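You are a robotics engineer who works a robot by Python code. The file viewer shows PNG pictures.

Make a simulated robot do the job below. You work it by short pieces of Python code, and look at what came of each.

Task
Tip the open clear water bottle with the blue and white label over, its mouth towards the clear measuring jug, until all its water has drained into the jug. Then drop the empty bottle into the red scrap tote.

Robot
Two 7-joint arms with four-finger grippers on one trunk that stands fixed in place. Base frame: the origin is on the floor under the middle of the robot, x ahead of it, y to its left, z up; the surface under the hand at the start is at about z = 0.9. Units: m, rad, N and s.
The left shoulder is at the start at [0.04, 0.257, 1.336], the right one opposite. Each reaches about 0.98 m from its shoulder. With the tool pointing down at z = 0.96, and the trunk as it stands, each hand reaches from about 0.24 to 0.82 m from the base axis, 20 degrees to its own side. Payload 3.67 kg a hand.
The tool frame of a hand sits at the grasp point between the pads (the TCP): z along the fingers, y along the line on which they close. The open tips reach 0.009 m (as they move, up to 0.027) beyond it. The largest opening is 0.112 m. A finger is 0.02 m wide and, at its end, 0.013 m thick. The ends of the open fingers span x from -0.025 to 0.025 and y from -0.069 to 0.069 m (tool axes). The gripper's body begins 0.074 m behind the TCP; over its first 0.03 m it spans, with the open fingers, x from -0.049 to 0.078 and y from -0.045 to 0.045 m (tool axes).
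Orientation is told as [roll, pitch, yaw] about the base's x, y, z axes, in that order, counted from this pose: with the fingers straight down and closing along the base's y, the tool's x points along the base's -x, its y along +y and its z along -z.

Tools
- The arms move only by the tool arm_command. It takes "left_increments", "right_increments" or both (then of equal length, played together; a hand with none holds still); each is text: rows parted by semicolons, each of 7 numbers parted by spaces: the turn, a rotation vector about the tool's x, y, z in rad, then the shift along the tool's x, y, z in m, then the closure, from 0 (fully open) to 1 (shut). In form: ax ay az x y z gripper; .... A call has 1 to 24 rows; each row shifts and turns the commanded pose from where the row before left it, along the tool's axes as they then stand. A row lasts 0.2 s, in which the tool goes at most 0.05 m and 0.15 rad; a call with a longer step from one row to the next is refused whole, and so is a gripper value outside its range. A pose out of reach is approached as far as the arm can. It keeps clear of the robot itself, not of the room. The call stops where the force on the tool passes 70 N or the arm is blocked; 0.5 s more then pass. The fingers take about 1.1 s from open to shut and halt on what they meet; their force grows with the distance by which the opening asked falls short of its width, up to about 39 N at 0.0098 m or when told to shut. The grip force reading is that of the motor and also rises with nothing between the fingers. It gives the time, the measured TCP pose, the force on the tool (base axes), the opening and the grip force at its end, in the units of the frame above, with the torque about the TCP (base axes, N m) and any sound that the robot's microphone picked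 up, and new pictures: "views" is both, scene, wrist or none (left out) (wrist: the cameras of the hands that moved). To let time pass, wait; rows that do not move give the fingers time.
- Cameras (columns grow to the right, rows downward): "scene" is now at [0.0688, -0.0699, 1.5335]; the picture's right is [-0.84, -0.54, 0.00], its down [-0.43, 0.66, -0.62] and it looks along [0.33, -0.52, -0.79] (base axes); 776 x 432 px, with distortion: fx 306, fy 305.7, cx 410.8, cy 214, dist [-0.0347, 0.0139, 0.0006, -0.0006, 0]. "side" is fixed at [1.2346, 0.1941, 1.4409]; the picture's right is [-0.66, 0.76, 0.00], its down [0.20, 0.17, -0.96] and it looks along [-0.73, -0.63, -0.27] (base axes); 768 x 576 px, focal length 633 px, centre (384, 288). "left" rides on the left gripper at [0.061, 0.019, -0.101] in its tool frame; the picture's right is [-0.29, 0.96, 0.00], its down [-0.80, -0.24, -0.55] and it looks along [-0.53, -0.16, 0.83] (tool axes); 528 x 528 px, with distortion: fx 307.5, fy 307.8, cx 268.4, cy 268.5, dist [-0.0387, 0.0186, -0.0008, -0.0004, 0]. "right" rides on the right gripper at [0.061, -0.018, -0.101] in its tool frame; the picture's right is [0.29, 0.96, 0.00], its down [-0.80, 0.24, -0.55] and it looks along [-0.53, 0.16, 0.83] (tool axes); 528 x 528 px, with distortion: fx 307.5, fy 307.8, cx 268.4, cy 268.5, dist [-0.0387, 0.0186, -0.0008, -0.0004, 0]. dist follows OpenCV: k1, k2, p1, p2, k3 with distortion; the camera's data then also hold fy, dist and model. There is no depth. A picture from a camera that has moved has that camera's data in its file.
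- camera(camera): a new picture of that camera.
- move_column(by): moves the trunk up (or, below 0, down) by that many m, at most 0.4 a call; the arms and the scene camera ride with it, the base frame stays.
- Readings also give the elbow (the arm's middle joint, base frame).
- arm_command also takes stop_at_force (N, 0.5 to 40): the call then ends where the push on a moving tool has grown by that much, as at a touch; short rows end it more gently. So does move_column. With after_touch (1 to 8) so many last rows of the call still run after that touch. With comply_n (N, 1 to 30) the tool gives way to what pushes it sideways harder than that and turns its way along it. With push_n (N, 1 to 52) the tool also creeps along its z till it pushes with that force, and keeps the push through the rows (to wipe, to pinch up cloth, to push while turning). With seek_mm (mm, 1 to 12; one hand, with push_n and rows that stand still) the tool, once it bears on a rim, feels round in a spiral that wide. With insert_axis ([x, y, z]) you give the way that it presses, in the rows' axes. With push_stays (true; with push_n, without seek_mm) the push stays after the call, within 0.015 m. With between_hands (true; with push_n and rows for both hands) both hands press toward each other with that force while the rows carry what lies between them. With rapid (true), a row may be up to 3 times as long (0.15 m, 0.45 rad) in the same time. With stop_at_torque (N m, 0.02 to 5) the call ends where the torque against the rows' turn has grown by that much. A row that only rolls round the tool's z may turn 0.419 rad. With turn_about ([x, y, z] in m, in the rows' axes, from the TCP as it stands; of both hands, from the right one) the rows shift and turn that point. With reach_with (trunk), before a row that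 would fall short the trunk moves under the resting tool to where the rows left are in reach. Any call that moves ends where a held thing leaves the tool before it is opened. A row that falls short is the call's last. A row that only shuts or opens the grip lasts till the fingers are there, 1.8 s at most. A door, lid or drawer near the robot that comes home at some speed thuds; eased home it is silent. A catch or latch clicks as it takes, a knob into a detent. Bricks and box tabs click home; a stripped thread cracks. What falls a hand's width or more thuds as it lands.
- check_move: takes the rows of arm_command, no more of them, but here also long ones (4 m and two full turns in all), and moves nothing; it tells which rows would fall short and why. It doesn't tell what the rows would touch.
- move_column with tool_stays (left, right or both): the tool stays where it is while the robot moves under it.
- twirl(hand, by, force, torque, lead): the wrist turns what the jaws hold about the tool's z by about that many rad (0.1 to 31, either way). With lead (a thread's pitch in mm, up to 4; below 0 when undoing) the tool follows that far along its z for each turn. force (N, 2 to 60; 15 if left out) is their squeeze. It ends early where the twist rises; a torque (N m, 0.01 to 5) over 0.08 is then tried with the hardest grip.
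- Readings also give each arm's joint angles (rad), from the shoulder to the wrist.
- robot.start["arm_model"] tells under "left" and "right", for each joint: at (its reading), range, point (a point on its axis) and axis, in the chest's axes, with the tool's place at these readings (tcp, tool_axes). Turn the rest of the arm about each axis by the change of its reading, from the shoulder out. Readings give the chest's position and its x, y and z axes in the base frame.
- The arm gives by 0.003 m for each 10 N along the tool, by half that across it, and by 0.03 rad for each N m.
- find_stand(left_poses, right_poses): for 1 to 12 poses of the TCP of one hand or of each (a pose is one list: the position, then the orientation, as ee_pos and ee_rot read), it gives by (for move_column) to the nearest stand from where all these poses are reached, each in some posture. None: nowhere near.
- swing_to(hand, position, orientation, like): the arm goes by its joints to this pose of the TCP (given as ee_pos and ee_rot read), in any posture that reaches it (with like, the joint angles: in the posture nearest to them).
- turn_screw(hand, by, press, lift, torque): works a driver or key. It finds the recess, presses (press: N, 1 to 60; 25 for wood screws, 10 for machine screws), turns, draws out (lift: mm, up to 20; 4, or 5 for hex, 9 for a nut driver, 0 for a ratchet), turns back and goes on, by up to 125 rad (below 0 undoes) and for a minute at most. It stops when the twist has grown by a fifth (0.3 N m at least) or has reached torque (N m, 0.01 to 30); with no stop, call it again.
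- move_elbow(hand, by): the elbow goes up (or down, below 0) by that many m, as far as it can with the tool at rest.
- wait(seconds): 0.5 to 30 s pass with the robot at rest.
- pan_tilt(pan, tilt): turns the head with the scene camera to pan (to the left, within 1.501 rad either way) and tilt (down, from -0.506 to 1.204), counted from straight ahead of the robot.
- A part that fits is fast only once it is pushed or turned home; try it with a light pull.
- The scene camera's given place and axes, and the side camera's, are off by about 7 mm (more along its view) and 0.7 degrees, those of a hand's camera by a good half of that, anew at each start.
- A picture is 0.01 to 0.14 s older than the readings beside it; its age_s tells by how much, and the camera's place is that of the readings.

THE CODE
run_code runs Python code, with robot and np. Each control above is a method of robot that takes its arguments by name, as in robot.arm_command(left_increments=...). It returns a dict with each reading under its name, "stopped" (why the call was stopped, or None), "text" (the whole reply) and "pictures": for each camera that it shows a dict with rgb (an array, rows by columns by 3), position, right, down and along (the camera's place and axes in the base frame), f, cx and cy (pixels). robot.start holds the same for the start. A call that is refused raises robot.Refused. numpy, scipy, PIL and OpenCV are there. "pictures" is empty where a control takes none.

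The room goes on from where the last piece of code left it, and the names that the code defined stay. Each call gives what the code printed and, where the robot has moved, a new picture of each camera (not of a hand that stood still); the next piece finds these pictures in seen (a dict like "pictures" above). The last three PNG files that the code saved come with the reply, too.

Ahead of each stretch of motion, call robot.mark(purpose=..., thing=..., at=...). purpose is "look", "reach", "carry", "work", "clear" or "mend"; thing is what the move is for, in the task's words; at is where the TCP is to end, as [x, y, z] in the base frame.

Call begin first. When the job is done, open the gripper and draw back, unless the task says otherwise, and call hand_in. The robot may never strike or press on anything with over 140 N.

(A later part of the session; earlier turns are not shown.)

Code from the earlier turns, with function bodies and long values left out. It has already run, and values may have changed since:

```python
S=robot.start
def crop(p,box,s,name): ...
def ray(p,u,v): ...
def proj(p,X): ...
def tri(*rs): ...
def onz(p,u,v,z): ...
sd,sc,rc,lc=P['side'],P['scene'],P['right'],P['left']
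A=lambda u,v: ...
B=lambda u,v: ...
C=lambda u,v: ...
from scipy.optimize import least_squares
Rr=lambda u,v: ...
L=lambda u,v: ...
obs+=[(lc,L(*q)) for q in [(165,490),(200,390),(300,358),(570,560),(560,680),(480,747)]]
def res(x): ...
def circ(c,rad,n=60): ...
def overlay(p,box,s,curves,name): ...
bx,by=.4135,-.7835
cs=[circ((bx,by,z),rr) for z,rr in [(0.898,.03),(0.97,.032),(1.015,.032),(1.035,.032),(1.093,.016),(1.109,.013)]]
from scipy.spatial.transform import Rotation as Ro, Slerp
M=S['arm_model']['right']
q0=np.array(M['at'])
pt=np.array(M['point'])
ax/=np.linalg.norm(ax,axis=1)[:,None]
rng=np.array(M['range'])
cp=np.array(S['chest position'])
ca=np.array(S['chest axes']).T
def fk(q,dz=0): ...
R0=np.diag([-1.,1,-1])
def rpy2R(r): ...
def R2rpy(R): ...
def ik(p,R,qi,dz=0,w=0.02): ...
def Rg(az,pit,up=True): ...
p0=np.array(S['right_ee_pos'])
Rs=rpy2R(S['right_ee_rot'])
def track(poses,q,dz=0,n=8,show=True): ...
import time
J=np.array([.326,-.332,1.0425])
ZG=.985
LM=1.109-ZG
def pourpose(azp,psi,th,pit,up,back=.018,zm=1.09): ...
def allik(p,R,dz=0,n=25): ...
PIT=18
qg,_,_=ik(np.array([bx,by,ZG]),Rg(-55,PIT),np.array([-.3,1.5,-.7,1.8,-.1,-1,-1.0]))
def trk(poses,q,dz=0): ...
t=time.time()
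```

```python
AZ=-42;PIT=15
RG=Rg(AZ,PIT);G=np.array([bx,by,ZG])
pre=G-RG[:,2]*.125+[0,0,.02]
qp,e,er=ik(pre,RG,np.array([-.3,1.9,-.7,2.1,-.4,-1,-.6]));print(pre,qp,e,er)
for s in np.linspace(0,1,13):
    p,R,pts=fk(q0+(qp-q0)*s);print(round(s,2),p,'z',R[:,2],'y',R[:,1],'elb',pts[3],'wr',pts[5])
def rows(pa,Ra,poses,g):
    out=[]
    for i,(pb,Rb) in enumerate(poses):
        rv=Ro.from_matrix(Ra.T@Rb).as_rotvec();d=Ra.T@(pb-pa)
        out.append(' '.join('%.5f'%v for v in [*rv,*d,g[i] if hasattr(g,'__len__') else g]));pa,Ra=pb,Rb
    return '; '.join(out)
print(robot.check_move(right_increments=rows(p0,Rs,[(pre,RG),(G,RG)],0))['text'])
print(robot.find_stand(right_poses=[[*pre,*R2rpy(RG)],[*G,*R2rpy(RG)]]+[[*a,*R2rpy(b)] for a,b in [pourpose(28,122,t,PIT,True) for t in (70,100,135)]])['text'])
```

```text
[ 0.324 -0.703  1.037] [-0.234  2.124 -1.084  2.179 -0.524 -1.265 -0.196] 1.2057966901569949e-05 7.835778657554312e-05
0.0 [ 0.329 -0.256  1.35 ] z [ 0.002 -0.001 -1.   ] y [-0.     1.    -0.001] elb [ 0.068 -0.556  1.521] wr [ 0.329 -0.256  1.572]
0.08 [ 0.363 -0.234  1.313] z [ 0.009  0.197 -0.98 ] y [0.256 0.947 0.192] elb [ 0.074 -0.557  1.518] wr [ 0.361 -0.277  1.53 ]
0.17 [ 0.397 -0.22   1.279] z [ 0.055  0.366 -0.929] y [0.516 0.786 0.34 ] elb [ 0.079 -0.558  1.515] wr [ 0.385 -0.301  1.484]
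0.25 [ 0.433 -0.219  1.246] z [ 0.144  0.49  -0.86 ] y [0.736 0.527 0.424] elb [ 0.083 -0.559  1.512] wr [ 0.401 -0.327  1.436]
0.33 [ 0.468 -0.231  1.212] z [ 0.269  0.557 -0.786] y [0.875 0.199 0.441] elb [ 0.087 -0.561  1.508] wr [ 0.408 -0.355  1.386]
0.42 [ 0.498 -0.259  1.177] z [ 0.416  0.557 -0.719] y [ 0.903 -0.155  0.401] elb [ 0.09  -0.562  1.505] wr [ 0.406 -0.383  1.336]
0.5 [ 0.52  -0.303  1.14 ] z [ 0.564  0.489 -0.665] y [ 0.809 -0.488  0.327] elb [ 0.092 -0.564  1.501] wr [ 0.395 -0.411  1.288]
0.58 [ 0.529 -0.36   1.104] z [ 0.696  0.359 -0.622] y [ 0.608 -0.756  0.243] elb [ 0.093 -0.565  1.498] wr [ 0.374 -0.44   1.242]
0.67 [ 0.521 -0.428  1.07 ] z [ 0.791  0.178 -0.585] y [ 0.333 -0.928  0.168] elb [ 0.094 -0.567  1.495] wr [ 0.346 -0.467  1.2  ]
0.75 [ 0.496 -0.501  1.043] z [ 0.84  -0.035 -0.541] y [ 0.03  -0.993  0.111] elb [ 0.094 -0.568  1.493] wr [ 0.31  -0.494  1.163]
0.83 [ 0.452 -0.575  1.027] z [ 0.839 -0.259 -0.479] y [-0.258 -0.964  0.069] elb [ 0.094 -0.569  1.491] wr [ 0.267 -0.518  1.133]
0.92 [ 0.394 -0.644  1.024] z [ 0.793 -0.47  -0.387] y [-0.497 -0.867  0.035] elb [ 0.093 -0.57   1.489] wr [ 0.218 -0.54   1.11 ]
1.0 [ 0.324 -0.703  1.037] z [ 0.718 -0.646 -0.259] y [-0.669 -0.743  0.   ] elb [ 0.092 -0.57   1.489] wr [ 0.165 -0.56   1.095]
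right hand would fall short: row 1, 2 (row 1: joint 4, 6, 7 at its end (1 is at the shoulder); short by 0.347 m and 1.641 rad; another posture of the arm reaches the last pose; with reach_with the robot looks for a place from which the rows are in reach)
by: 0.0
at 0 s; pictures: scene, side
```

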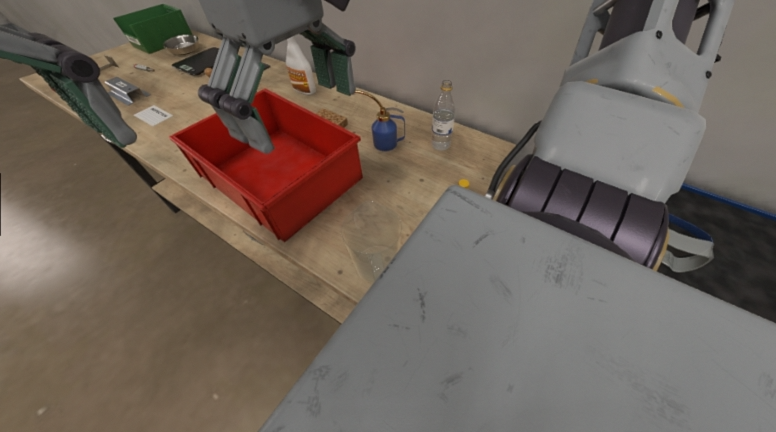

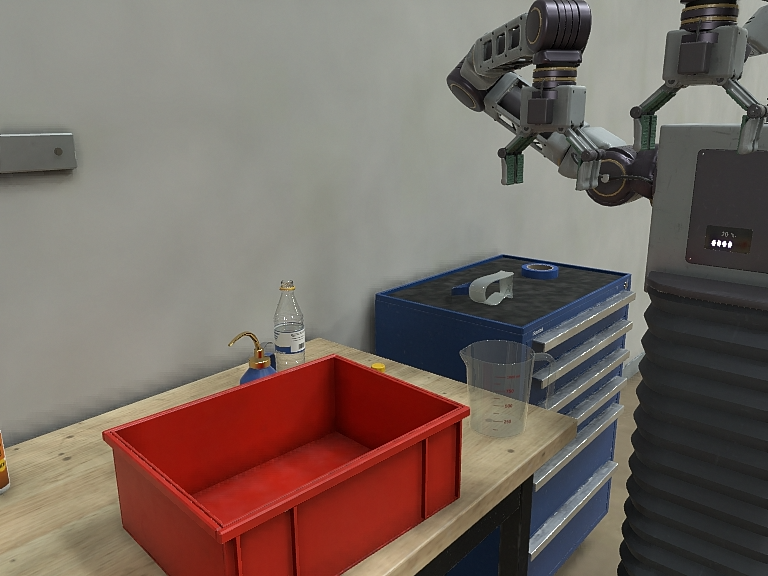

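```python
HP=np.array([[x,y,z] for x in(-.025,.025) for y in(-.072,.072) for z in(.01,-.02)]+[[x,y,-.05] for x in(-.025,.025) for y in(-.09,.09)]+[[x,y,z] for x in(-.05,0,.08) for y in(-.047,0,.047) for z in(-.074,-.11,-.15)]+[[x,y,z] for x in(-.055,.055) for y in(-.055,.055) for z in(-.19,-.27)])
TC=np.array([[.523,-.535],[.545,-.249],[.938,-.271],[.915,-.560]])
def dcyl(X,c,r,zt): return np.hypot(np.maximum(np.hypot(X[:,0]-c[0],X[:,1]-c[1])-r,0),np.maximum(X[:,2]-zt,0)).min()
def dtote(X):
    o=9
    for i in range(4):
        a,b=TC[i],TC[(i+1)%4];s=np.clip((X[:,:2]-a)@(b-a)/((b-a)@(b-a)),0,1)
        o=min(o,np.hypot(np.linalg.norm(X[:,:2]-a-s[:,None]*(b-a),axis=1),np.maximum(X[:,2]-1.045,0)).min())
    return o
def clear(X): return dict(tote=round(dtote(X),3),jug=round(min(dcyl(X,J,.06,1.044),dcyl(X,(.366,-.37),.018,1.044)),3),oil=round(min(dcyl(X,(.566,-.69),.04,1.07),dcyl(X,(.52,-.712),.015,1.03)),3),table=round(X[:,2].min()-.898,3),wall=round(X[:,1].min()+.925,3))
fmt=lambda d:' '.join('%s %.3f'%kv for kv in d.items())
AZ=-45;RG=Rg(AZ,PIT)
pre=G-RG[:,2]*.14+[0,0,.10]
qp,e,er=ik(pre,RG,np.array([-.2,2.0,-1.0,2.1,-.4,-1,-.6]));print(pre,qp,e,er)
for s in np.linspace(0,1,13):
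    p,R,pts=fk(q0+(qp-q0)*s);X=HP@R.T+p;print(round(s,2),p,fmt(clear(X)),'bottle %.3f'%dcyl(X,(bx,by),.033,1.11),'off line %.3f'%np.linalg.norm(np.cross(p-p0,(pre-p0)/np.linalg.norm(pre-p0))))
```

```text
[ 0.318 -0.688  1.121] [ 0.042  2.341 -1.204  2.37  -0.431 -1.155 -0.275] 1.1293590862351209e-05 5.488368778132437e-05
0.0 [ 0.329 -0.256  1.35 ] tote 0.348 jug 0.296 oil 0.466 table 0.442 wall 0.579 bottle 0.485 off line 0.006
0.08 [ 0.355 -0.234  1.313] tote 0.303 jug 0.246 oil 0.451 table 0.392 wall 0.579 bottle 0.481 off line 0.046
0.17 [ 0.382 -0.22   1.279] tote 0.264 jug 0.201 oil 0.444 table 0.347 wall 0.547 bottle 0.471 off line 0.091
0.25 [ 0.41  -0.217  1.248] tote 0.231 jug 0.163 oil 0.430 table 0.308 wall 0.520 bottle 0.467 off line 0.131
0.33 [ 0.438 -0.226  1.219] tote 0.191 jug 0.133 oil 0.405 table 0.274 wall 0.500 bottle 0.431 off line 0.165
0.42 [ 0.465 -0.25   1.192] tote 0.156 jug 0.110 oil 0.367 table 0.245 wall 0.483 bottle 0.403 off line 0.194
0.5 [ 0.486 -0.289  1.166] tote 0.124 jug 0.093 oil 0.309 table 0.220 wall 0.442 bottle 0.353 off line 0.213
0.58 [ 0.498 -0.343  1.141] tote 0.094 jug 0.083 oil 0.244 table 0.199 wall 0.412 bottle 0.299 off line 0.221
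0.67 [ 0.496 -0.408  1.121] tote 0.067 jug 0.072 oil 0.179 table 0.181 wall 0.393 bottle 0.254 off line 0.214
0.75 [ 0.477 -0.481  1.106] tote 0.068 jug 0.066 oil 0.122 table 0.170 wall 0.352 bottle 0.179 off line 0.189
0.83 [ 0.441 -0.556  1.1  ] tote 0.076 jug 0.091 oil 0.110 table 0.167 wall 0.294 bottle 0.123 off line 0.144
0.92 [ 0.387 -0.627  1.104] tote 0.110 jug 0.135 oil 0.141 table 0.175 wall 0.227 bottle 0.066 off line 0.080
1.0 [ 0.318 -0.688  1.121] tote 0.191 jug 0.165 oil 0.163 table 0.194 wall 0.175 bottle 0.111 off line 0.000
at 0 s; pictures: none, as the robot has not moved
```

```python
for pre,Rp in [(np.array([.33,-.685,1.11]),Rg(-45,35)),(np.array([.33,-.685,1.11]),Rg(-42,30)),(np.array([.335,-.69,1.11]),Rg(-45,40))]:
    qp,e,er=ik(pre,Rp,np.array([-.1,2.1,-.8,2.2,-.5,-.8,-.6]));print(pre,qp)
    o=[]
    for s in np.linspace(0,1,25):
        p,R,pts=fk(q0+(qp-q0)*s);X=HP@R.T+p;o.append([*clear(X).values(),dcyl(X,(bx,by),.033,1.11),-np.linalg.norm(np.cross(p-p0,(pre-p0)/np.linalg.norm(pre-p0)))])
    print(np.min(o,0))
```

```text
[ 0.33  -0.685  1.11 ] [ 0.06   2.487 -1.099  2.341 -0.179 -0.648 -0.357]
[ 0.068  0.062  0.11   0.172  0.173  0.064 -0.193]
[ 0.33  -0.685  1.11 ] [ 0.093  2.441 -1.16   2.345 -0.337 -0.749 -0.317]
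[ 0.066  0.062  0.108  0.17   0.172  0.062 -0.196]
[ 0.335 -0.69   1.11 ] [ 0.023  2.525 -1.057  2.299 -0.115 -0.508 -0.36 ]
[ 0.069  0.06   0.107  0.174  0.167  0.058 -0.188]
at 0 s; pictures: none, as the robot has not moved
```

```python
pre,Rp=np.array([.33,-.688,1.108]),Rg(-44,34)
qp,e,er=ik(pre,Rp,np.array([-.1,2.1,-.8,2.2,-.5,-.8,-.6]))
robot.mark(purpose='reach',thing='open clear water bottle with the blue and white label',at=[float(v) for v in G])
r=robot.swing_to(hand='right',position=pre.tolist(),orientation=R2rpy(Rp).tolist(),like=qp.tolist())
print(r['text'],qp)
```

```text
clock: 6.0
left_ee_pos: [0.3492, -0.0503, 1.4064]
left_ee_rot: [0.001, 0.001, 0.003]
left_wrist_force: [-0.4, 0.5, 1.9]
left_torque: [0.02, -0.02, 0.01]
left_grip_width: 0.112
left_grip_force: 0.0
left_joint angles: [1.927, 0.265, -1.164, 1.792, -1.093, 1.948, -1.447]
left_elbow: [0.3614, 0.3202, 1.4683]
right_ee_pos: [0.33, -0.6881, 1.1072]
right_ee_rot: [0.007, 0.979, 2.38]
right_wrist_force: [0.0, -0.3, 0.3]
right_torque: [0.0, -0.03, -0.01]
right_grip_width: 0.112
right_grip_force: 0.1
right_joint angles: [0.103, 2.473, -1.138, 2.346, -0.223, -0.661, -0.374]
right_elbow: [0.0256, -0.4993, 1.5943]
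trunk travel left (down, up): [-0.456, 0.058]
chest position: [0.0042, -0.003, 1.3353]
chest axes: [[1.0, 0.0, -0.003], [0.0, 1.0, 0.0022], [0.003, -0.0022, 1.0]]
head pan, tilt: [-0.998, 0.902] [ 0.071  2.469 -1.12   2.332 -0.23  -0.662 -0.345]
at 6 s; pictures: scene, right, side
```

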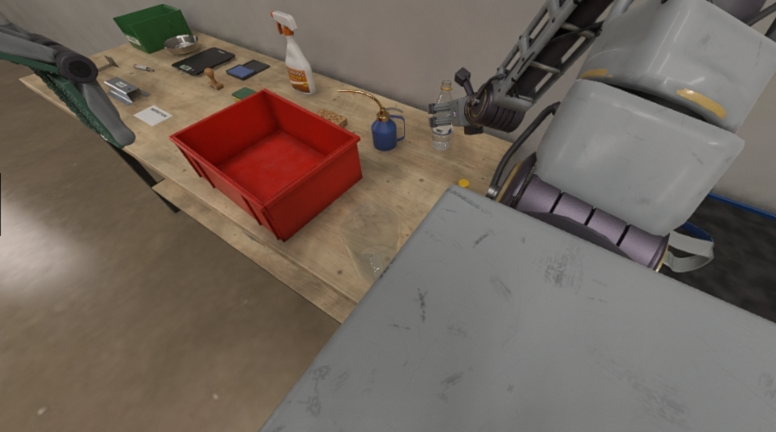

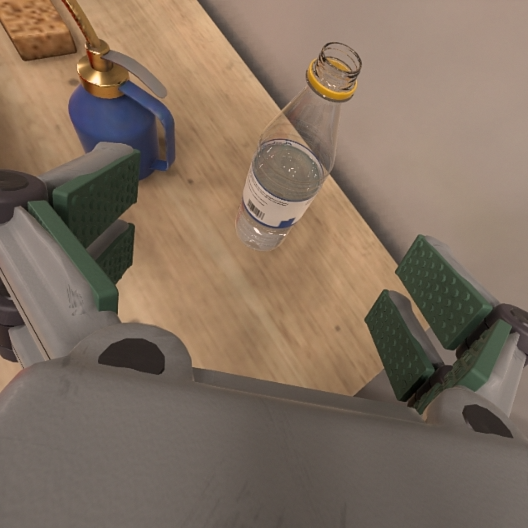

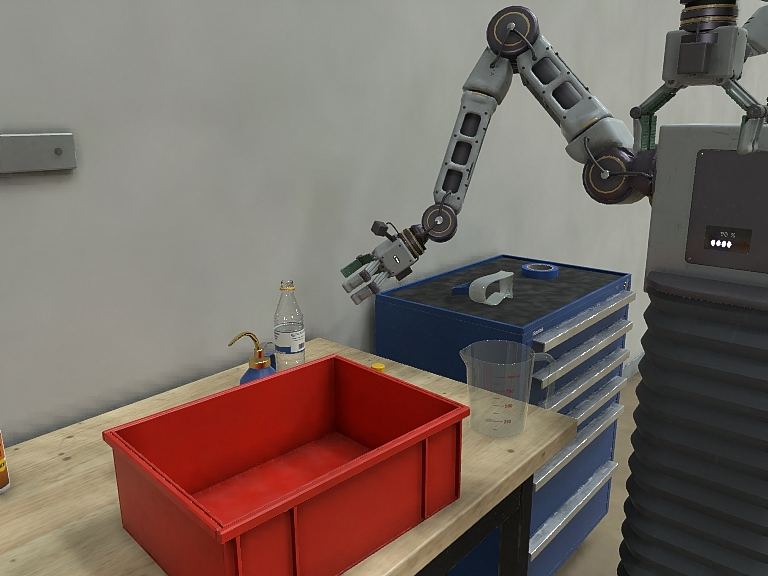

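```python
h=seen['right'];h1=h
overlay(h,(210,20,390,270),4,cs,'a.png')
print('mouth',tri(ray(h,341,61),ray(sd,*A(402,128)),ray(sc,*C(467,90))))
print('mouth on z',onz(h,341,61,1.109),'base',onz(h,262,225,.9))
def cur(r): return np.array(r['right_ee_pos']),rpy2R(r['right_ee_rot'])
pc,Rc=cur(r)
chk=[(G,RG),(G+[0,0,.08],RG),(np.array([.40,-.62,1.09]),Rg(-5,PIT))]+[pourpose(28,122,t,PIT,True,zm=z) for t,z in ((60,1.12),(80,1.09),(100,1.08),(120,1.07),(140,1.07))]
print(robot.check_move(right_increments=rows(pc,Rc,chk,0))['text'])
Q,E=trk(chk,np.array(r['right_joint angles']));print(Q,E)
```

```text
mouth (array([ 0.412, -0.788,  1.109]), [0.0059, 0.003, 0.0043])
mouth on z [ 0.413 -0.798  1.109] base [ 0.417 -0.801  0.9  ]
every row is in reach
[[ 0.063  1.782 -1.079  1.773 -0.478 -0.971 -0.474]
 [ 0.108  1.992 -1.079  1.917 -0.386 -0.921 -0.468]
 [-0.002  2.212 -1.18   2.139 -1.262 -0.983  0.008]
 [-0.033  1.968 -1.148  2.243 -1.595 -1.127 -1.271]
 [-0.017  1.933 -1.153  2.193 -1.626 -1.201 -1.579]
 [ 0.011  1.97  -1.163  2.208 -1.661 -1.277 -1.877]
 [ 0.038  2.009 -1.178  2.243 -1.716 -1.343 -2.191]
 [ 0.069  2.073 -1.198  2.31  -1.784 -1.39  -2.513]] 4.0193850858319856e-05
at 6 s; pictures: scene, side, a.png
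```

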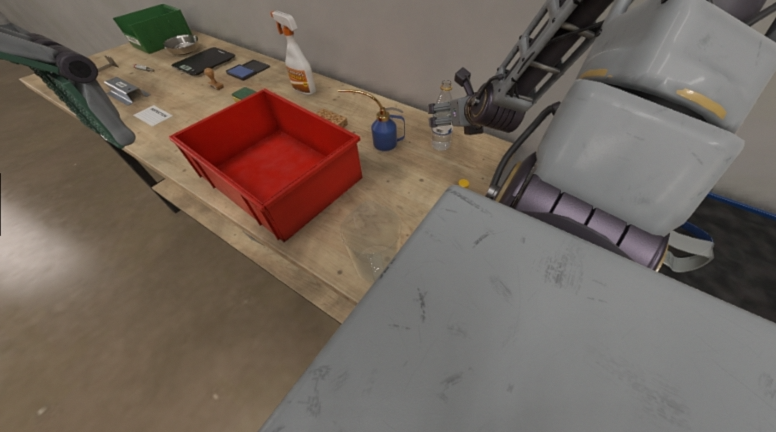

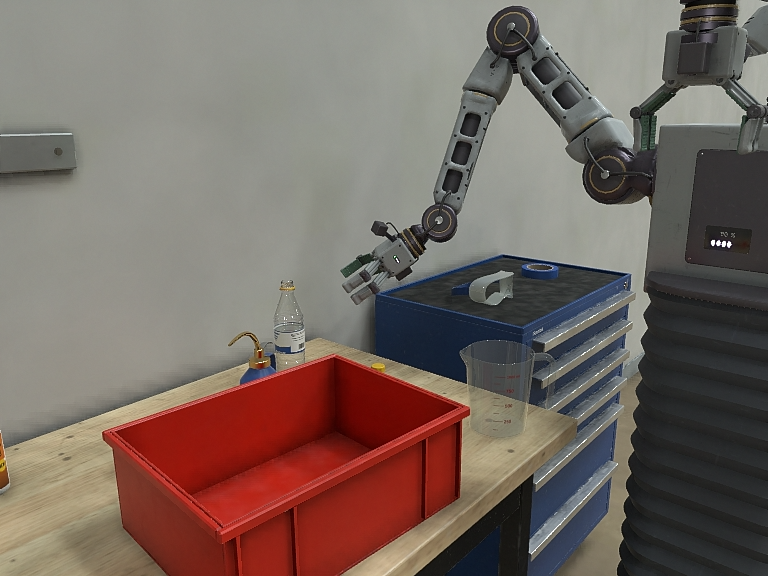

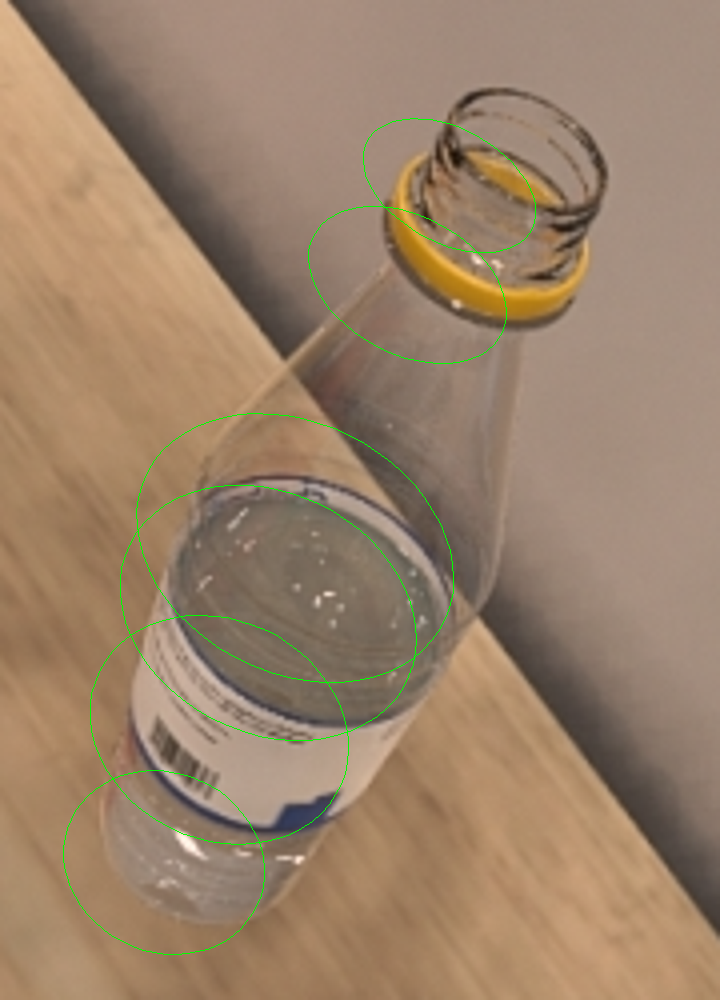

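```python
views={'sd':(sd,0),'sc':(sc,1),'rc':(rc,2),'lc':(lc,3),'h1':(h1,2)}
H1=lambda u,v:(210+u/4-.5,20+v/4-.5)
pts_={'mouth':dict(h1=H1(526,152),sd=A(402,128),sc=C(467,90)),
'ring':dict(h1=H1(490,232),sd=A(404,170),sc=C(465,113)),
'cap':dict(sd=A(949,632),sc=C(536,490)),
'oil':dict(sd=A(234,535),sc=C(212,196),h1=(97,46)),
'lever':dict(sc=C(292,208),sd=A(320,497),h1=(164,95)),
't1':dict(sd=A(685,566),sc=C(120,312)),
't2':dict(sd=B(236,585),sc=(267,205),rc=(235,268),lc=(195,271)),
't3':dict(sd=(221,535),sc=(170,137)),'t4':dict(sd=(103,432),sc=(264,89)),
'tab':dict(sd=B(882,658),rc=Rr(903,105),lc=(136,49)),
'k1':dict(rc=Rr(614,718),lc=L(784,573),sd=B(484,846),sc=C(40,848)),
'k2':dict(rc=Rr(404,398),lc=L(490,457),sd=B(354,661),sc=C(231,797)),
'k3':dict(rc=Rr(133,297),lc=L(298,516),sd=B(86,498),sc=C(309,701)),
'k4':dict(rc=(30,71),lc=L(122,447),sc=C(366,481))}
def adj(p,x):
    Bm=np.c_[p['right'],p['down'],p['along']];B2=Bm@Ro.from_rotvec(x[3:]).as_matrix()
    q=dict(p);q.update(position=p['position']+Bm@x[:3],right=B2[:,0],down=B2[:,1],along=B2[:,2]);return q
names=list(pts_);X0=np.array([tri(*[ray(views[k][0],*uv) for k,uv in pts_[n].items()])[0] for n in names])
sig=np.array([[.004,.004,.007,.007,.007,.007]]*2+[[.0023,.0023,.004,.004,.004,.004]]*2)
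def f(x):
    c=x[:24].reshape(4,6);X=x[24:].reshape(-1,3);V={k:adj(p,c[i]) for k,(p,i) in views.items()}
    o=[(c/sig).ravel()]
    for n,Xn in zip(names,X):
        for k,uv in pts_[n].items(): o.append((proj(V[k],Xn)[0]-uv)/.7)
    return np.concatenate(o)
s=least_squares(f,np.r_[np.zeros(24),X0.ravel()],loss='soft_l1',f_scale=2)
CAL=s.x[:24].reshape(4,6);print(CAL*1000,np.abs(s.fun).max())
for n,Xn in zip(names,s.x[24:].reshape(-1,3)):print(n,Xn)
hh=adj(h1,CAL[2])
for pp in (h1,hh):
  for uv,y in [((139,152),-.056),((421,236),.056),((133,224),-.056),((386,290),.056)]:
    o,d=ray(pp,*uv);o=Rc.T@(o-pc);d=Rc.T@d;print(o+d*(y-o[1])/d[1])
```

```text
[[-3.357 -1.606 -7.641  1.15  -3.888  3.644]
 [-0.702 -6.394  2.126  2.896  5.87   1.476]
 [-3.915  1.139 -1.656 -1.869  2.401 -0.188]
 [ 0.62  -0.359 -0.448 -4.86  -4.68  -6.361]] 99.02818188125151
mouth [ 0.415 -0.795  1.11 ]
ring [ 0.416 -0.796  1.096]
cap [ 0.271 -0.672  0.911]
oil [ 0.568 -0.702  1.028]
lever [ 0.514 -0.73   1.019]
t1 [ 0.526 -0.546  1.044]
t2 [ 0.548 -0.253  1.045]
t3 [ 0.943 -0.281  1.043]
t4 [ 0.921 -0.574  1.045]
tab [ 0.204 -0.238  0.897]
k1 [ 0.388 -0.272  0.9  ]
k2 [ 0.316 -0.359  0.9  ]
k3 [ 0.312 -0.436  0.918]
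k4 [ 0.403 -0.68   0.809]
[ 0.024 -0.056  0.016]
[0.027 0.056 0.006]
[-0.005 -0.056  0.014]
[-0.002  0.056  0.007]
[ 0.026 -0.056  0.003]
[0.024 0.056 0.009]
[-0.    -0.056  0.002]
[-0.006  0.056  0.009]
at 6 s; pictures: none, as the robot has not moved
```

```python
for k in('k3','k4'):pts_.pop(k)
names=list(pts_);X0=np.array([tri(*[ray(views[k][0],*uv) for k,uv in pts_[n].items()])[0] for n in names])
def f2(x):
    hh=adj(h1,x[12:18]);W=[]
    for uv,y in [((139,152),-.056),((421,236),.056),((133,224),-.056),((386,290),.056)]:
        o,d=ray(hh,*uv);o=Rc.T@(o-pc);d=Rc.T@d;W.append(o+d*(y-o[1])/d[1])
    return np.r_[f(x),(W[0][2]-W[1][2]+W[2][2]-W[3][2])/2/.002]
s=least_squares(f2,np.r_[np.zeros(24),X0.ravel()],loss='soft_l1',f_scale=2)
CAL=s.x[:24].reshape(4,6);print(CAL*1000,np.abs(s.fun).max())
PT=dict(zip(names,s.x[24:].reshape(-1,3)))
for n in PT:print(n,PT[n])
mp={id(sd):0,id(rc):2,id(lc):3}
obs=[(adj(p,CAL[mp[id(p)]]),uv) for p,uv in obs]
rj=least_squares(res,[.328,-.337,1.044,.059],diff_step=1e-3);print(rj.x,np.round(rj.fun,1))
bx,by=PT['mouth'][:2]
cs=[circ((bx,by,z),rr) for z,rr in [(0.9,.028),(0.964,.032),(1.009,.032),(1.037,.032),(1.095,.016),(1.110,.013)]]
overlay(adj(h1,CAL[2]),(210,20,390,270),4,cs,'a.png')
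```

```text
[[ -2.354  -1.047 -17.255   2.404  -5.483   4.1  ]
 [  2.278  -1.941  -2.452   7.558   3.147  -0.53 ]
 [ -1.521   0.856  -3.372  -1.025  -1.058   1.559]
 [ -1.841  -0.851   3.213   0.476  -0.89   -1.066]] 4.028506400599749
mouth [ 0.416 -0.799  1.11 ]
ring [ 0.416 -0.799  1.097]
cap [ 0.271 -0.674  0.91 ]
oil [ 0.57  -0.704  1.028]
lever [ 0.515 -0.732  1.02 ]
t1 [ 0.527 -0.547  1.043]
t2 [ 0.548 -0.252  1.044]
t3 [ 0.948 -0.279  1.043]
t4 [ 0.926 -0.574  1.045]
tab [ 0.202 -0.236  0.895]
k1 [ 0.386 -0.271  0.897]
k2 [ 0.314 -0.359  0.897]
[ 0.326 -0.334  1.043  0.059] [0.1 0.5 0.1 2.  0.1 0.3 0.1 0.3 0.6 0.5 0.5 0.1 0.1 0.7 0.2 0.  0.6 0.6 1.4 0.5 1.7 0.2 1.6]
at 6 s; pictures: a.png
```

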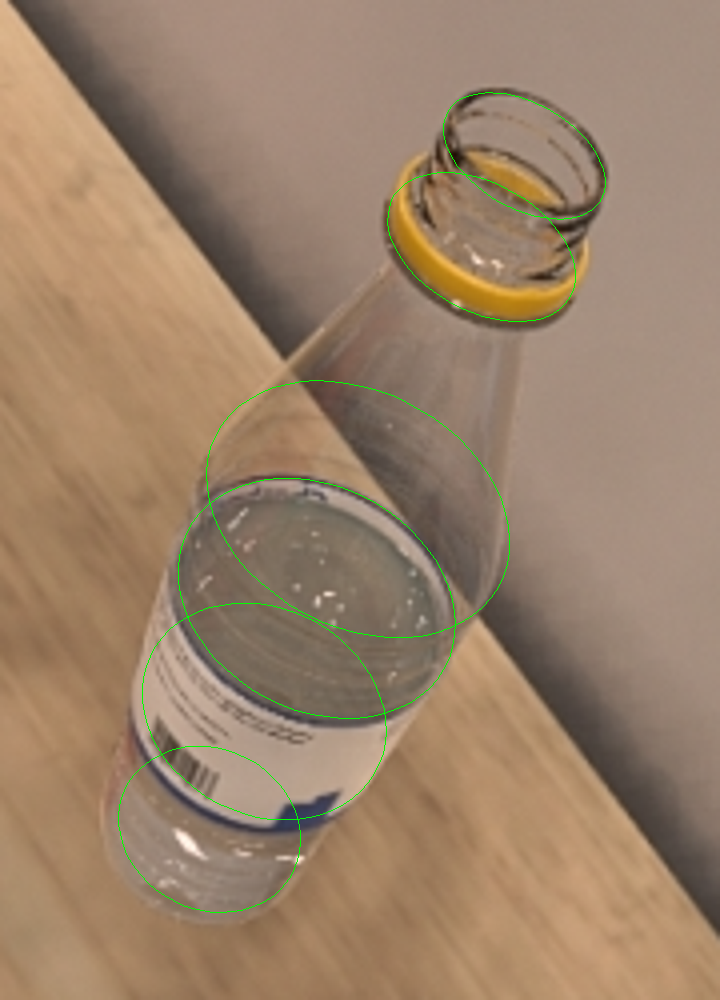

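```python
bx,by=.416,-.798;J=np.array([.326,-.334,1.043]);TC=np.array([PT[k][:2] for k in('t1','t2','t3','t4')])
ZG=.982;LM=1.110-ZG
G=np.array([bx,by,ZG]);RG=Rg(-45,PIT)
def bez(P,s):
    P=[np.array(p,float) for p in P]
    while len(P)>1:P=[a+(b-a)*s for a,b in zip(P,P[1:])]
    return P[0]
ease=lambda s:s*s*(3-2*s)
def slerp(Ra,Rb,s): return Slerp([0,1],Ro.from_matrix([Ra,Rb]))(min(max(s,0),1)).as_matrix()
def brief(r): print(r['stopped'],*[l for l in r['text'].split('\n') if not l.startswith(('left','chest axes','head','trunk'))],sep='\n')
path=[(bez([pc,G-RG[:,2]*.09,G],ease(s)),slerp(Rc,RG,ease(s)*1.15)) for s in np.linspace(0,1,11)[1:]]
for p,R in path: print(p,fmt(clear(HP@R.T+p)),round(dcyl(HP@R.T+p,(bx,by),.033,1.11),3))
robot.mark(purpose='reach',thing='open clear water bottle with the blue and white label',at=G.tolist())
r=robot.arm_command(right_increments=rows(pc,Rc,path,0));brief(r)
```

```text
[ 0.331 -0.691  1.102] tote 0.176 jug 0.187 oil 0.140 table 0.177 wall 0.167 0.093
[ 0.336 -0.698  1.087] tote 0.175 jug 0.179 oil 0.131 table 0.162 wall 0.160 0.087
[ 0.342 -0.71   1.067] tote 0.174 jug 0.172 oil 0.117 table 0.142 wall 0.149 0.078
[ 0.352 -0.724  1.045] tote 0.169 jug 0.163 oil 0.097 table 0.120 wall 0.136 0.068
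[ 0.364 -0.74   1.025] tote 0.164 jug 0.156 oil 0.079 table 0.100 wall 0.121 0.056
[ 0.377 -0.756  1.008] tote 0.164 jug 0.158 oil 0.064 table 0.083 wall 0.105 0.047
[ 0.391 -0.772  0.996] tote 0.166 jug 0.164 oil 0.054 table 0.071 wall 0.090 0.041
[ 0.404 -0.785  0.988] tote 0.168 jug 0.172 oil 0.049 table 0.061 wall 0.077 0.035
[ 0.413 -0.795  0.983] tote 0.171 jug 0.177 oil 0.047 table 0.056 wall 0.068 0.023
[ 0.416 -0.798  0.982] tote 0.172 jug 0.180 oil 0.047 table 0.055 wall 0.065 0.018
None
clock: 8.3
right_ee_pos: [0.4159, -0.7974, 0.9824]
right_ee_rot: [-0.005, 1.304, 2.353]
right_wrist_force: [-0.4, -0.1, -0.6]
right_torque: [0.0, 0.0, 0.02]
right_grip_width: 0.112
right_grip_force: 0.0
right_joint angles: [0.044, 1.791, -1.066, 1.751, -0.487, -0.949, -0.447]
right_elbow: [0.0519, -0.607, 1.3841]
right joints allow a turn about the tool's z of: [3.491, -3.316]
chest position: [0.005, -0.0039, 1.3355]
at 8 s; pictures: scene, right, side
```

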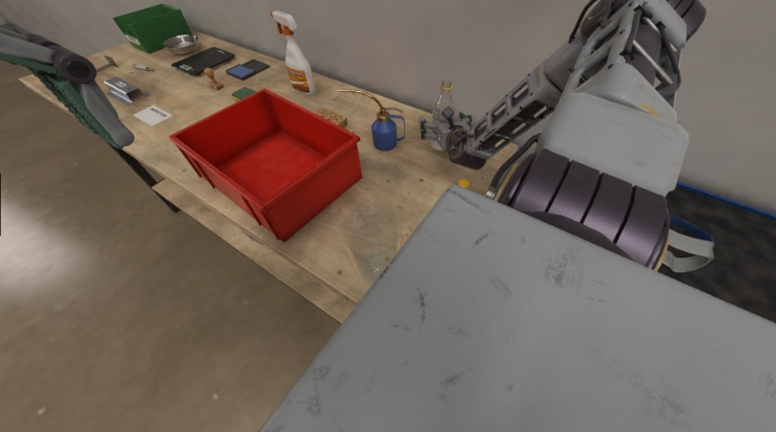

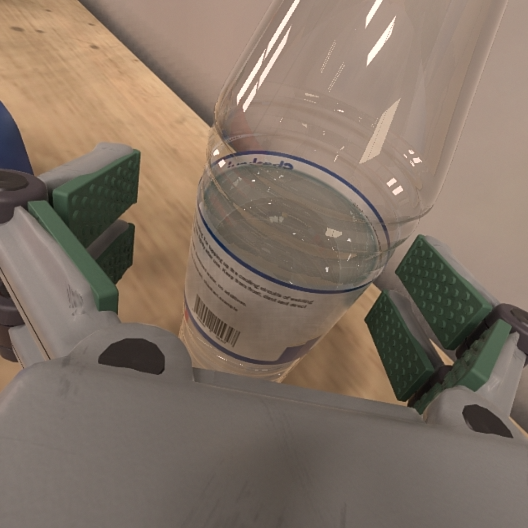

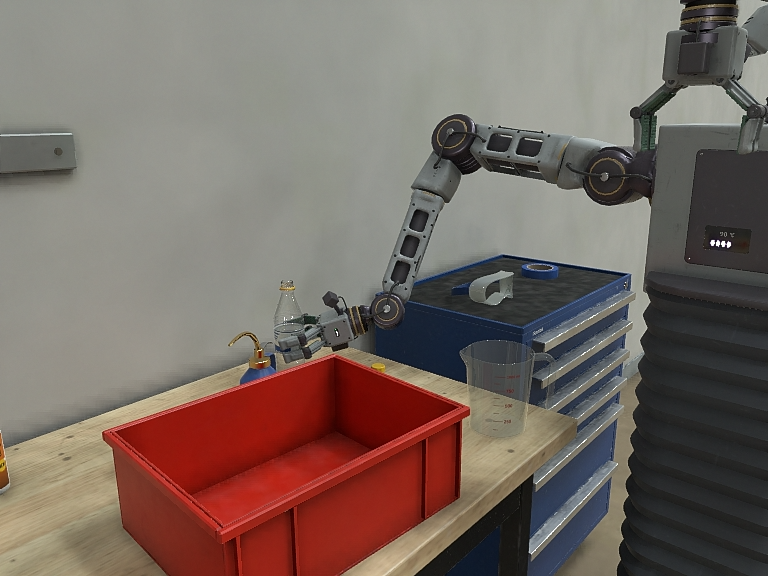

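```python
h2=seen['right'];pc,Rc=cur(r)
ha,hb=adj(h1,CAL[2]),adj(h2,CAL[2])
obs=[(hb,q) for q in [(265,152),(320,163),(365,197),(388,245),(370,280),(335,290),(280,281),(230,253),(203,222),(225,156)]]+[(ha,H1(*q)) for q in [(280,477),(380,505),(440,570),(360,727),(260,700),(190,635),(215,492)]]
rb=least_squares(res,[bx,by,1.009,.033],diff_step=3e-4);print(np.round(rb.x*1000,1),np.round(rb.fun,1))
print('axis in tool',Rc.T@(np.array([*rb.x[:2],ZG])-pc)*1000)
overlay(hb,(0,0,528,528),2,cs,'a.png')
```

```text
[ 414.5 -797.2 1009.6   33.3] [1.2 2.4 0.2 0.6 0.5 0.3 0.3 0.2 0.4 0.3 0.  0.  0.8 0.4 1.4 0.9 0.7]
axis in tool [-0.671  0.848 -0.943]
at 8 s; pictures: a.png
```

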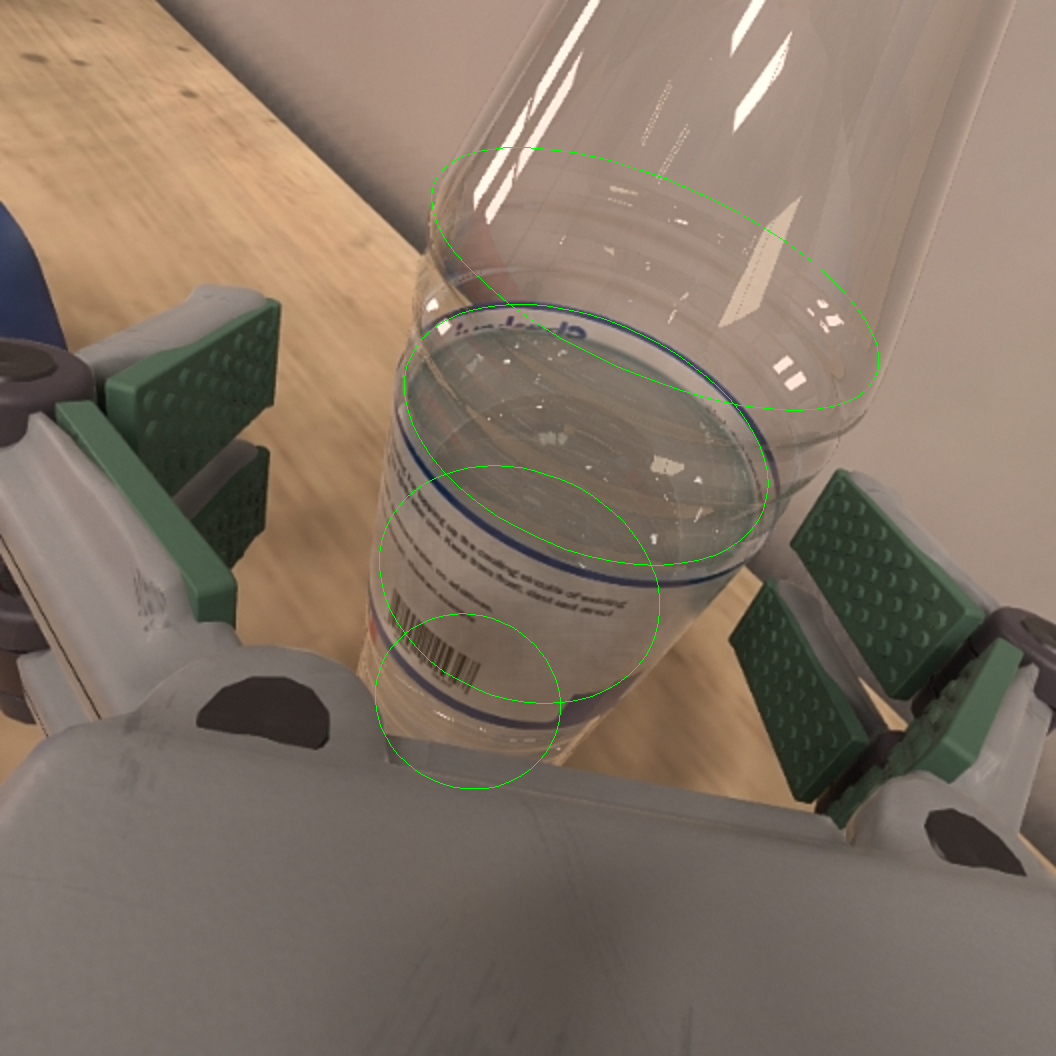

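```python
GR=1-.0605/.112
r=robot.arm_command(right_increments='0 0 0 0 0 0 %.4f'%GR);brief(r)
```

```text
None
clock: 9.3
right_ee_pos: [0.4156, -0.7978, 0.9826]
right_ee_rot: [-0.008, 1.302, 2.351]
right_wrist_force: [0.5, 0.1, 0.0]
right_mean force: [0.09, -0.21, -0.05]
right_torque: [0.03, -0.03, 0.02]
right_grip_width: 0.062
right_grip_force: 4.2
right_joint angles: [0.044, 1.792, -1.066, 1.751, -0.485, -0.946, -0.447]
right_elbow: [0.0528, -0.6075, 1.3845]
right joints allow a turn about the tool's z of: [3.491, -3.316]
chest position: [0.0048, -0.0038, 1.3355]
at 9 s; pictures: scene, right, side
```

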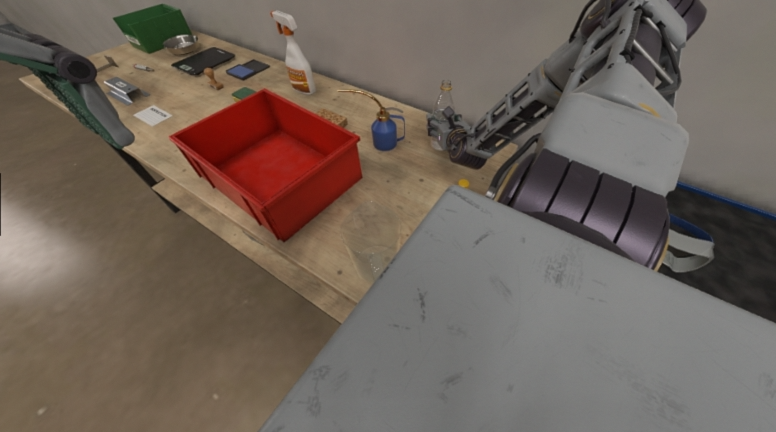

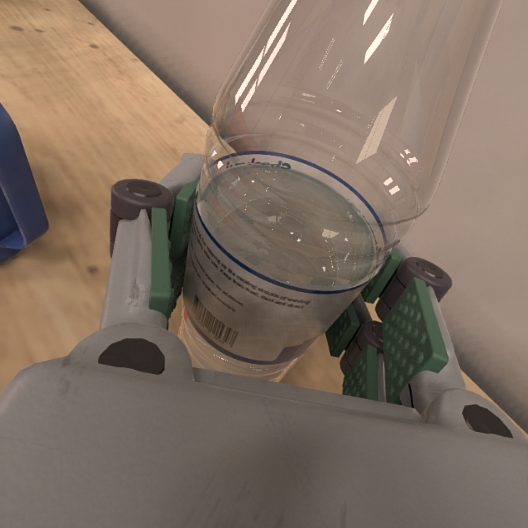

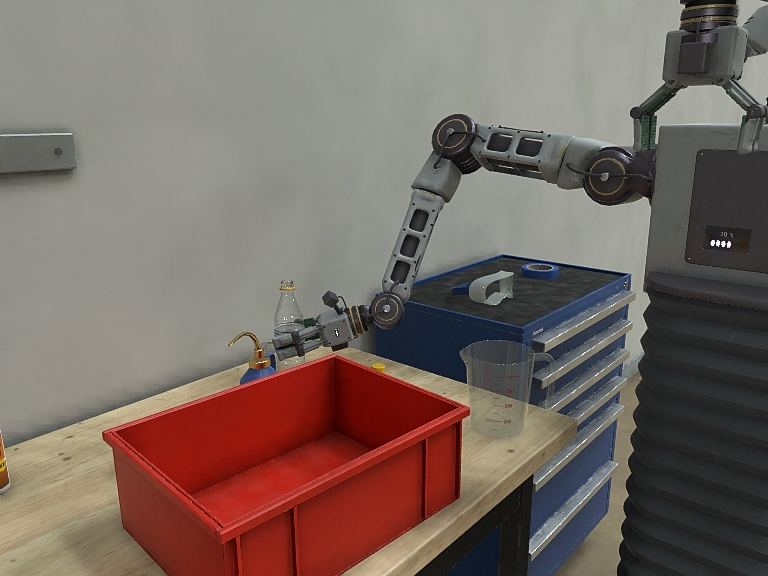

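```python
GR=1-.056/.112
r=robot.arm_command(right_increments='0 0 0 0 0 0 %.4f'%GR);brief(r)
# bottle profile (height above base, radius), volume kept against tilt
prof=np.array([(0,.028),(.008,.0325),(.137,.0325),(.185,.0135),(.192,.011),(.212,.011)])
gx=np.mgrid[-.034:.034:.001,-.034:.034:.001,0:.212:.001].reshape(3,-1).T+.0005
gx=gx[np.hypot(gx[:,0],gx[:,1])<np.interp(gx[:,2],*prof.T)]
print('cap',len(gx)/1000,'water',(gx[:,2]<.103).sum()/1000)
for th in range(60,120,5):
    t=np.radians(th);print(th,((gx[:,2]-.212)*np.cos(t)-(gx[:,0]-.011)*np.sin(t)<0).sum()/1000,end=' | ')
BP=np.vstack([circ((0,0,z+.898-ZG),np.interp(z,*prof.T)+(.001 if z<.185 else .005),16) for z in np.linspace(0,.212,30)])@RG
ALL=np.vstack([HP,BP,[[.1,y,z] for y in(-.045,.01) for z in(-.13,-.085)]])
AZP,PSI=26,120
print()
for th,back,zm in [(45,.05,1.135),(55,.033,1.118),(62,.025,1.105),(70,.02,1.095),(80,.02,1.087),(90,.02,1.08),(100,.018,1.074),(110,.016,1.07),(125,.012,1.065),(140,.008,1.062)]:
    p,R=pourpose(AZP,PSI,th,PIT,True,back,zm);print(th,p,fmt(clear(BP@R.T+p)),'| hand',fmt(clear(np.delete(ALL,np.s_[len(HP):len(HP)+len(BP)],0)@R.T+p)))
```

```text
None
clock: 9.9
right_ee_pos: [0.4157, -0.7977, 0.9826]
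right_ee_rot: [-0.001, 1.306, 2.357]
right_wrist_force: [-1.2, -0.1, 1.2]
right_mean force: [-0.89, -0.02, 0.39]
right_torque: [0.04, 0.0, 0.03]
right_grip_width: 0.0608
right_grip_force: 16.8
right_joint angles: [0.042, 1.787, -1.066, 1.749, -0.489, -0.953, -0.447]
right_elbow: [0.0531, -0.6061, 1.3839]
right joints allow a turn about the tool's z of: [3.491, -3.316]
chest position: [0.0045, -0.0035, 1.3355]
cap 544.004 water 336.504
60 532.81 | 65 521.28 | 70 500.118 | 75 461.462 | 80 382.346 | 85 266.74 | 90 148.078 | 95 48.834 | 100 8.052 | 105 0.106 | 110 0.0 | 115 0.0 | 
45 [ 0.396 -0.456  1.044] tote 0.076 jug 0.021 oil 0.170 table 0.067 wall 0.395 | hand tote 0.104 jug 0.000 oil 0.180 table 0.072 wall 0.319
55 [ 0.395 -0.453  1.045] tote 0.074 jug 0.010 oil 0.167 table 0.075 wall 0.392 | hand tote 0.113 jug 0.005 oil 0.190 table 0.063 wall 0.327
62 [ 0.395 -0.454  1.045] tote 0.072 jug 0.006 oil 0.164 table 0.082 wall 0.389 | hand tote 0.119 jug 0.002 oil 0.197 table 0.059 wall 0.331
70 [ 0.396 -0.455  1.051] tote 0.068 jug 0.005 oil 0.161 table 0.096 wall 0.384 | hand tote 0.128 jug 0.000 oil 0.204 table 0.061 wall 0.333
80 [ 0.399 -0.46   1.065] tote 0.064 jug 0.010 oil 0.156 table 0.121 wall 0.378 | hand tote 0.119 jug 0.000 oil 0.214 table 0.073 wall 0.334
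90 [ 0.4   -0.462  1.08 ] tote 0.068 jug 0.014 oil 0.156 table 0.149 wall 0.376 | hand tote 0.111 jug 0.001 oil 0.214 table 0.088 wall 0.338
100 [ 0.398 -0.459  1.096] tote 0.082 jug 0.014 oil 0.158 table 0.156 wall 0.379 | hand tote 0.106 jug 0.004 oil 0.206 table 0.100 wall 0.334
110 [ 0.394 -0.452  1.114] tote 0.105 jug 0.011 oil 0.171 table 0.157 wall 0.388 | hand tote 0.105 jug 0.007 oil 0.203 table 0.106 wall 0.329
125 [ 0.384 -0.435  1.138] tote 0.142 jug 0.008 oil 0.210 table 0.154 wall 0.410 | hand tote 0.119 jug 0.011 oil 0.211 table 0.111 wall 0.330
140 [ 0.371 -0.412  1.16 ] tote 0.165 jug 0.008 oil 0.259 table 0.154 wall 0.442 | hand tote 0.136 jug 0.014 oil 0.234 table 0.122 wall 0.338
at 10 s; pictures: scene, side
```

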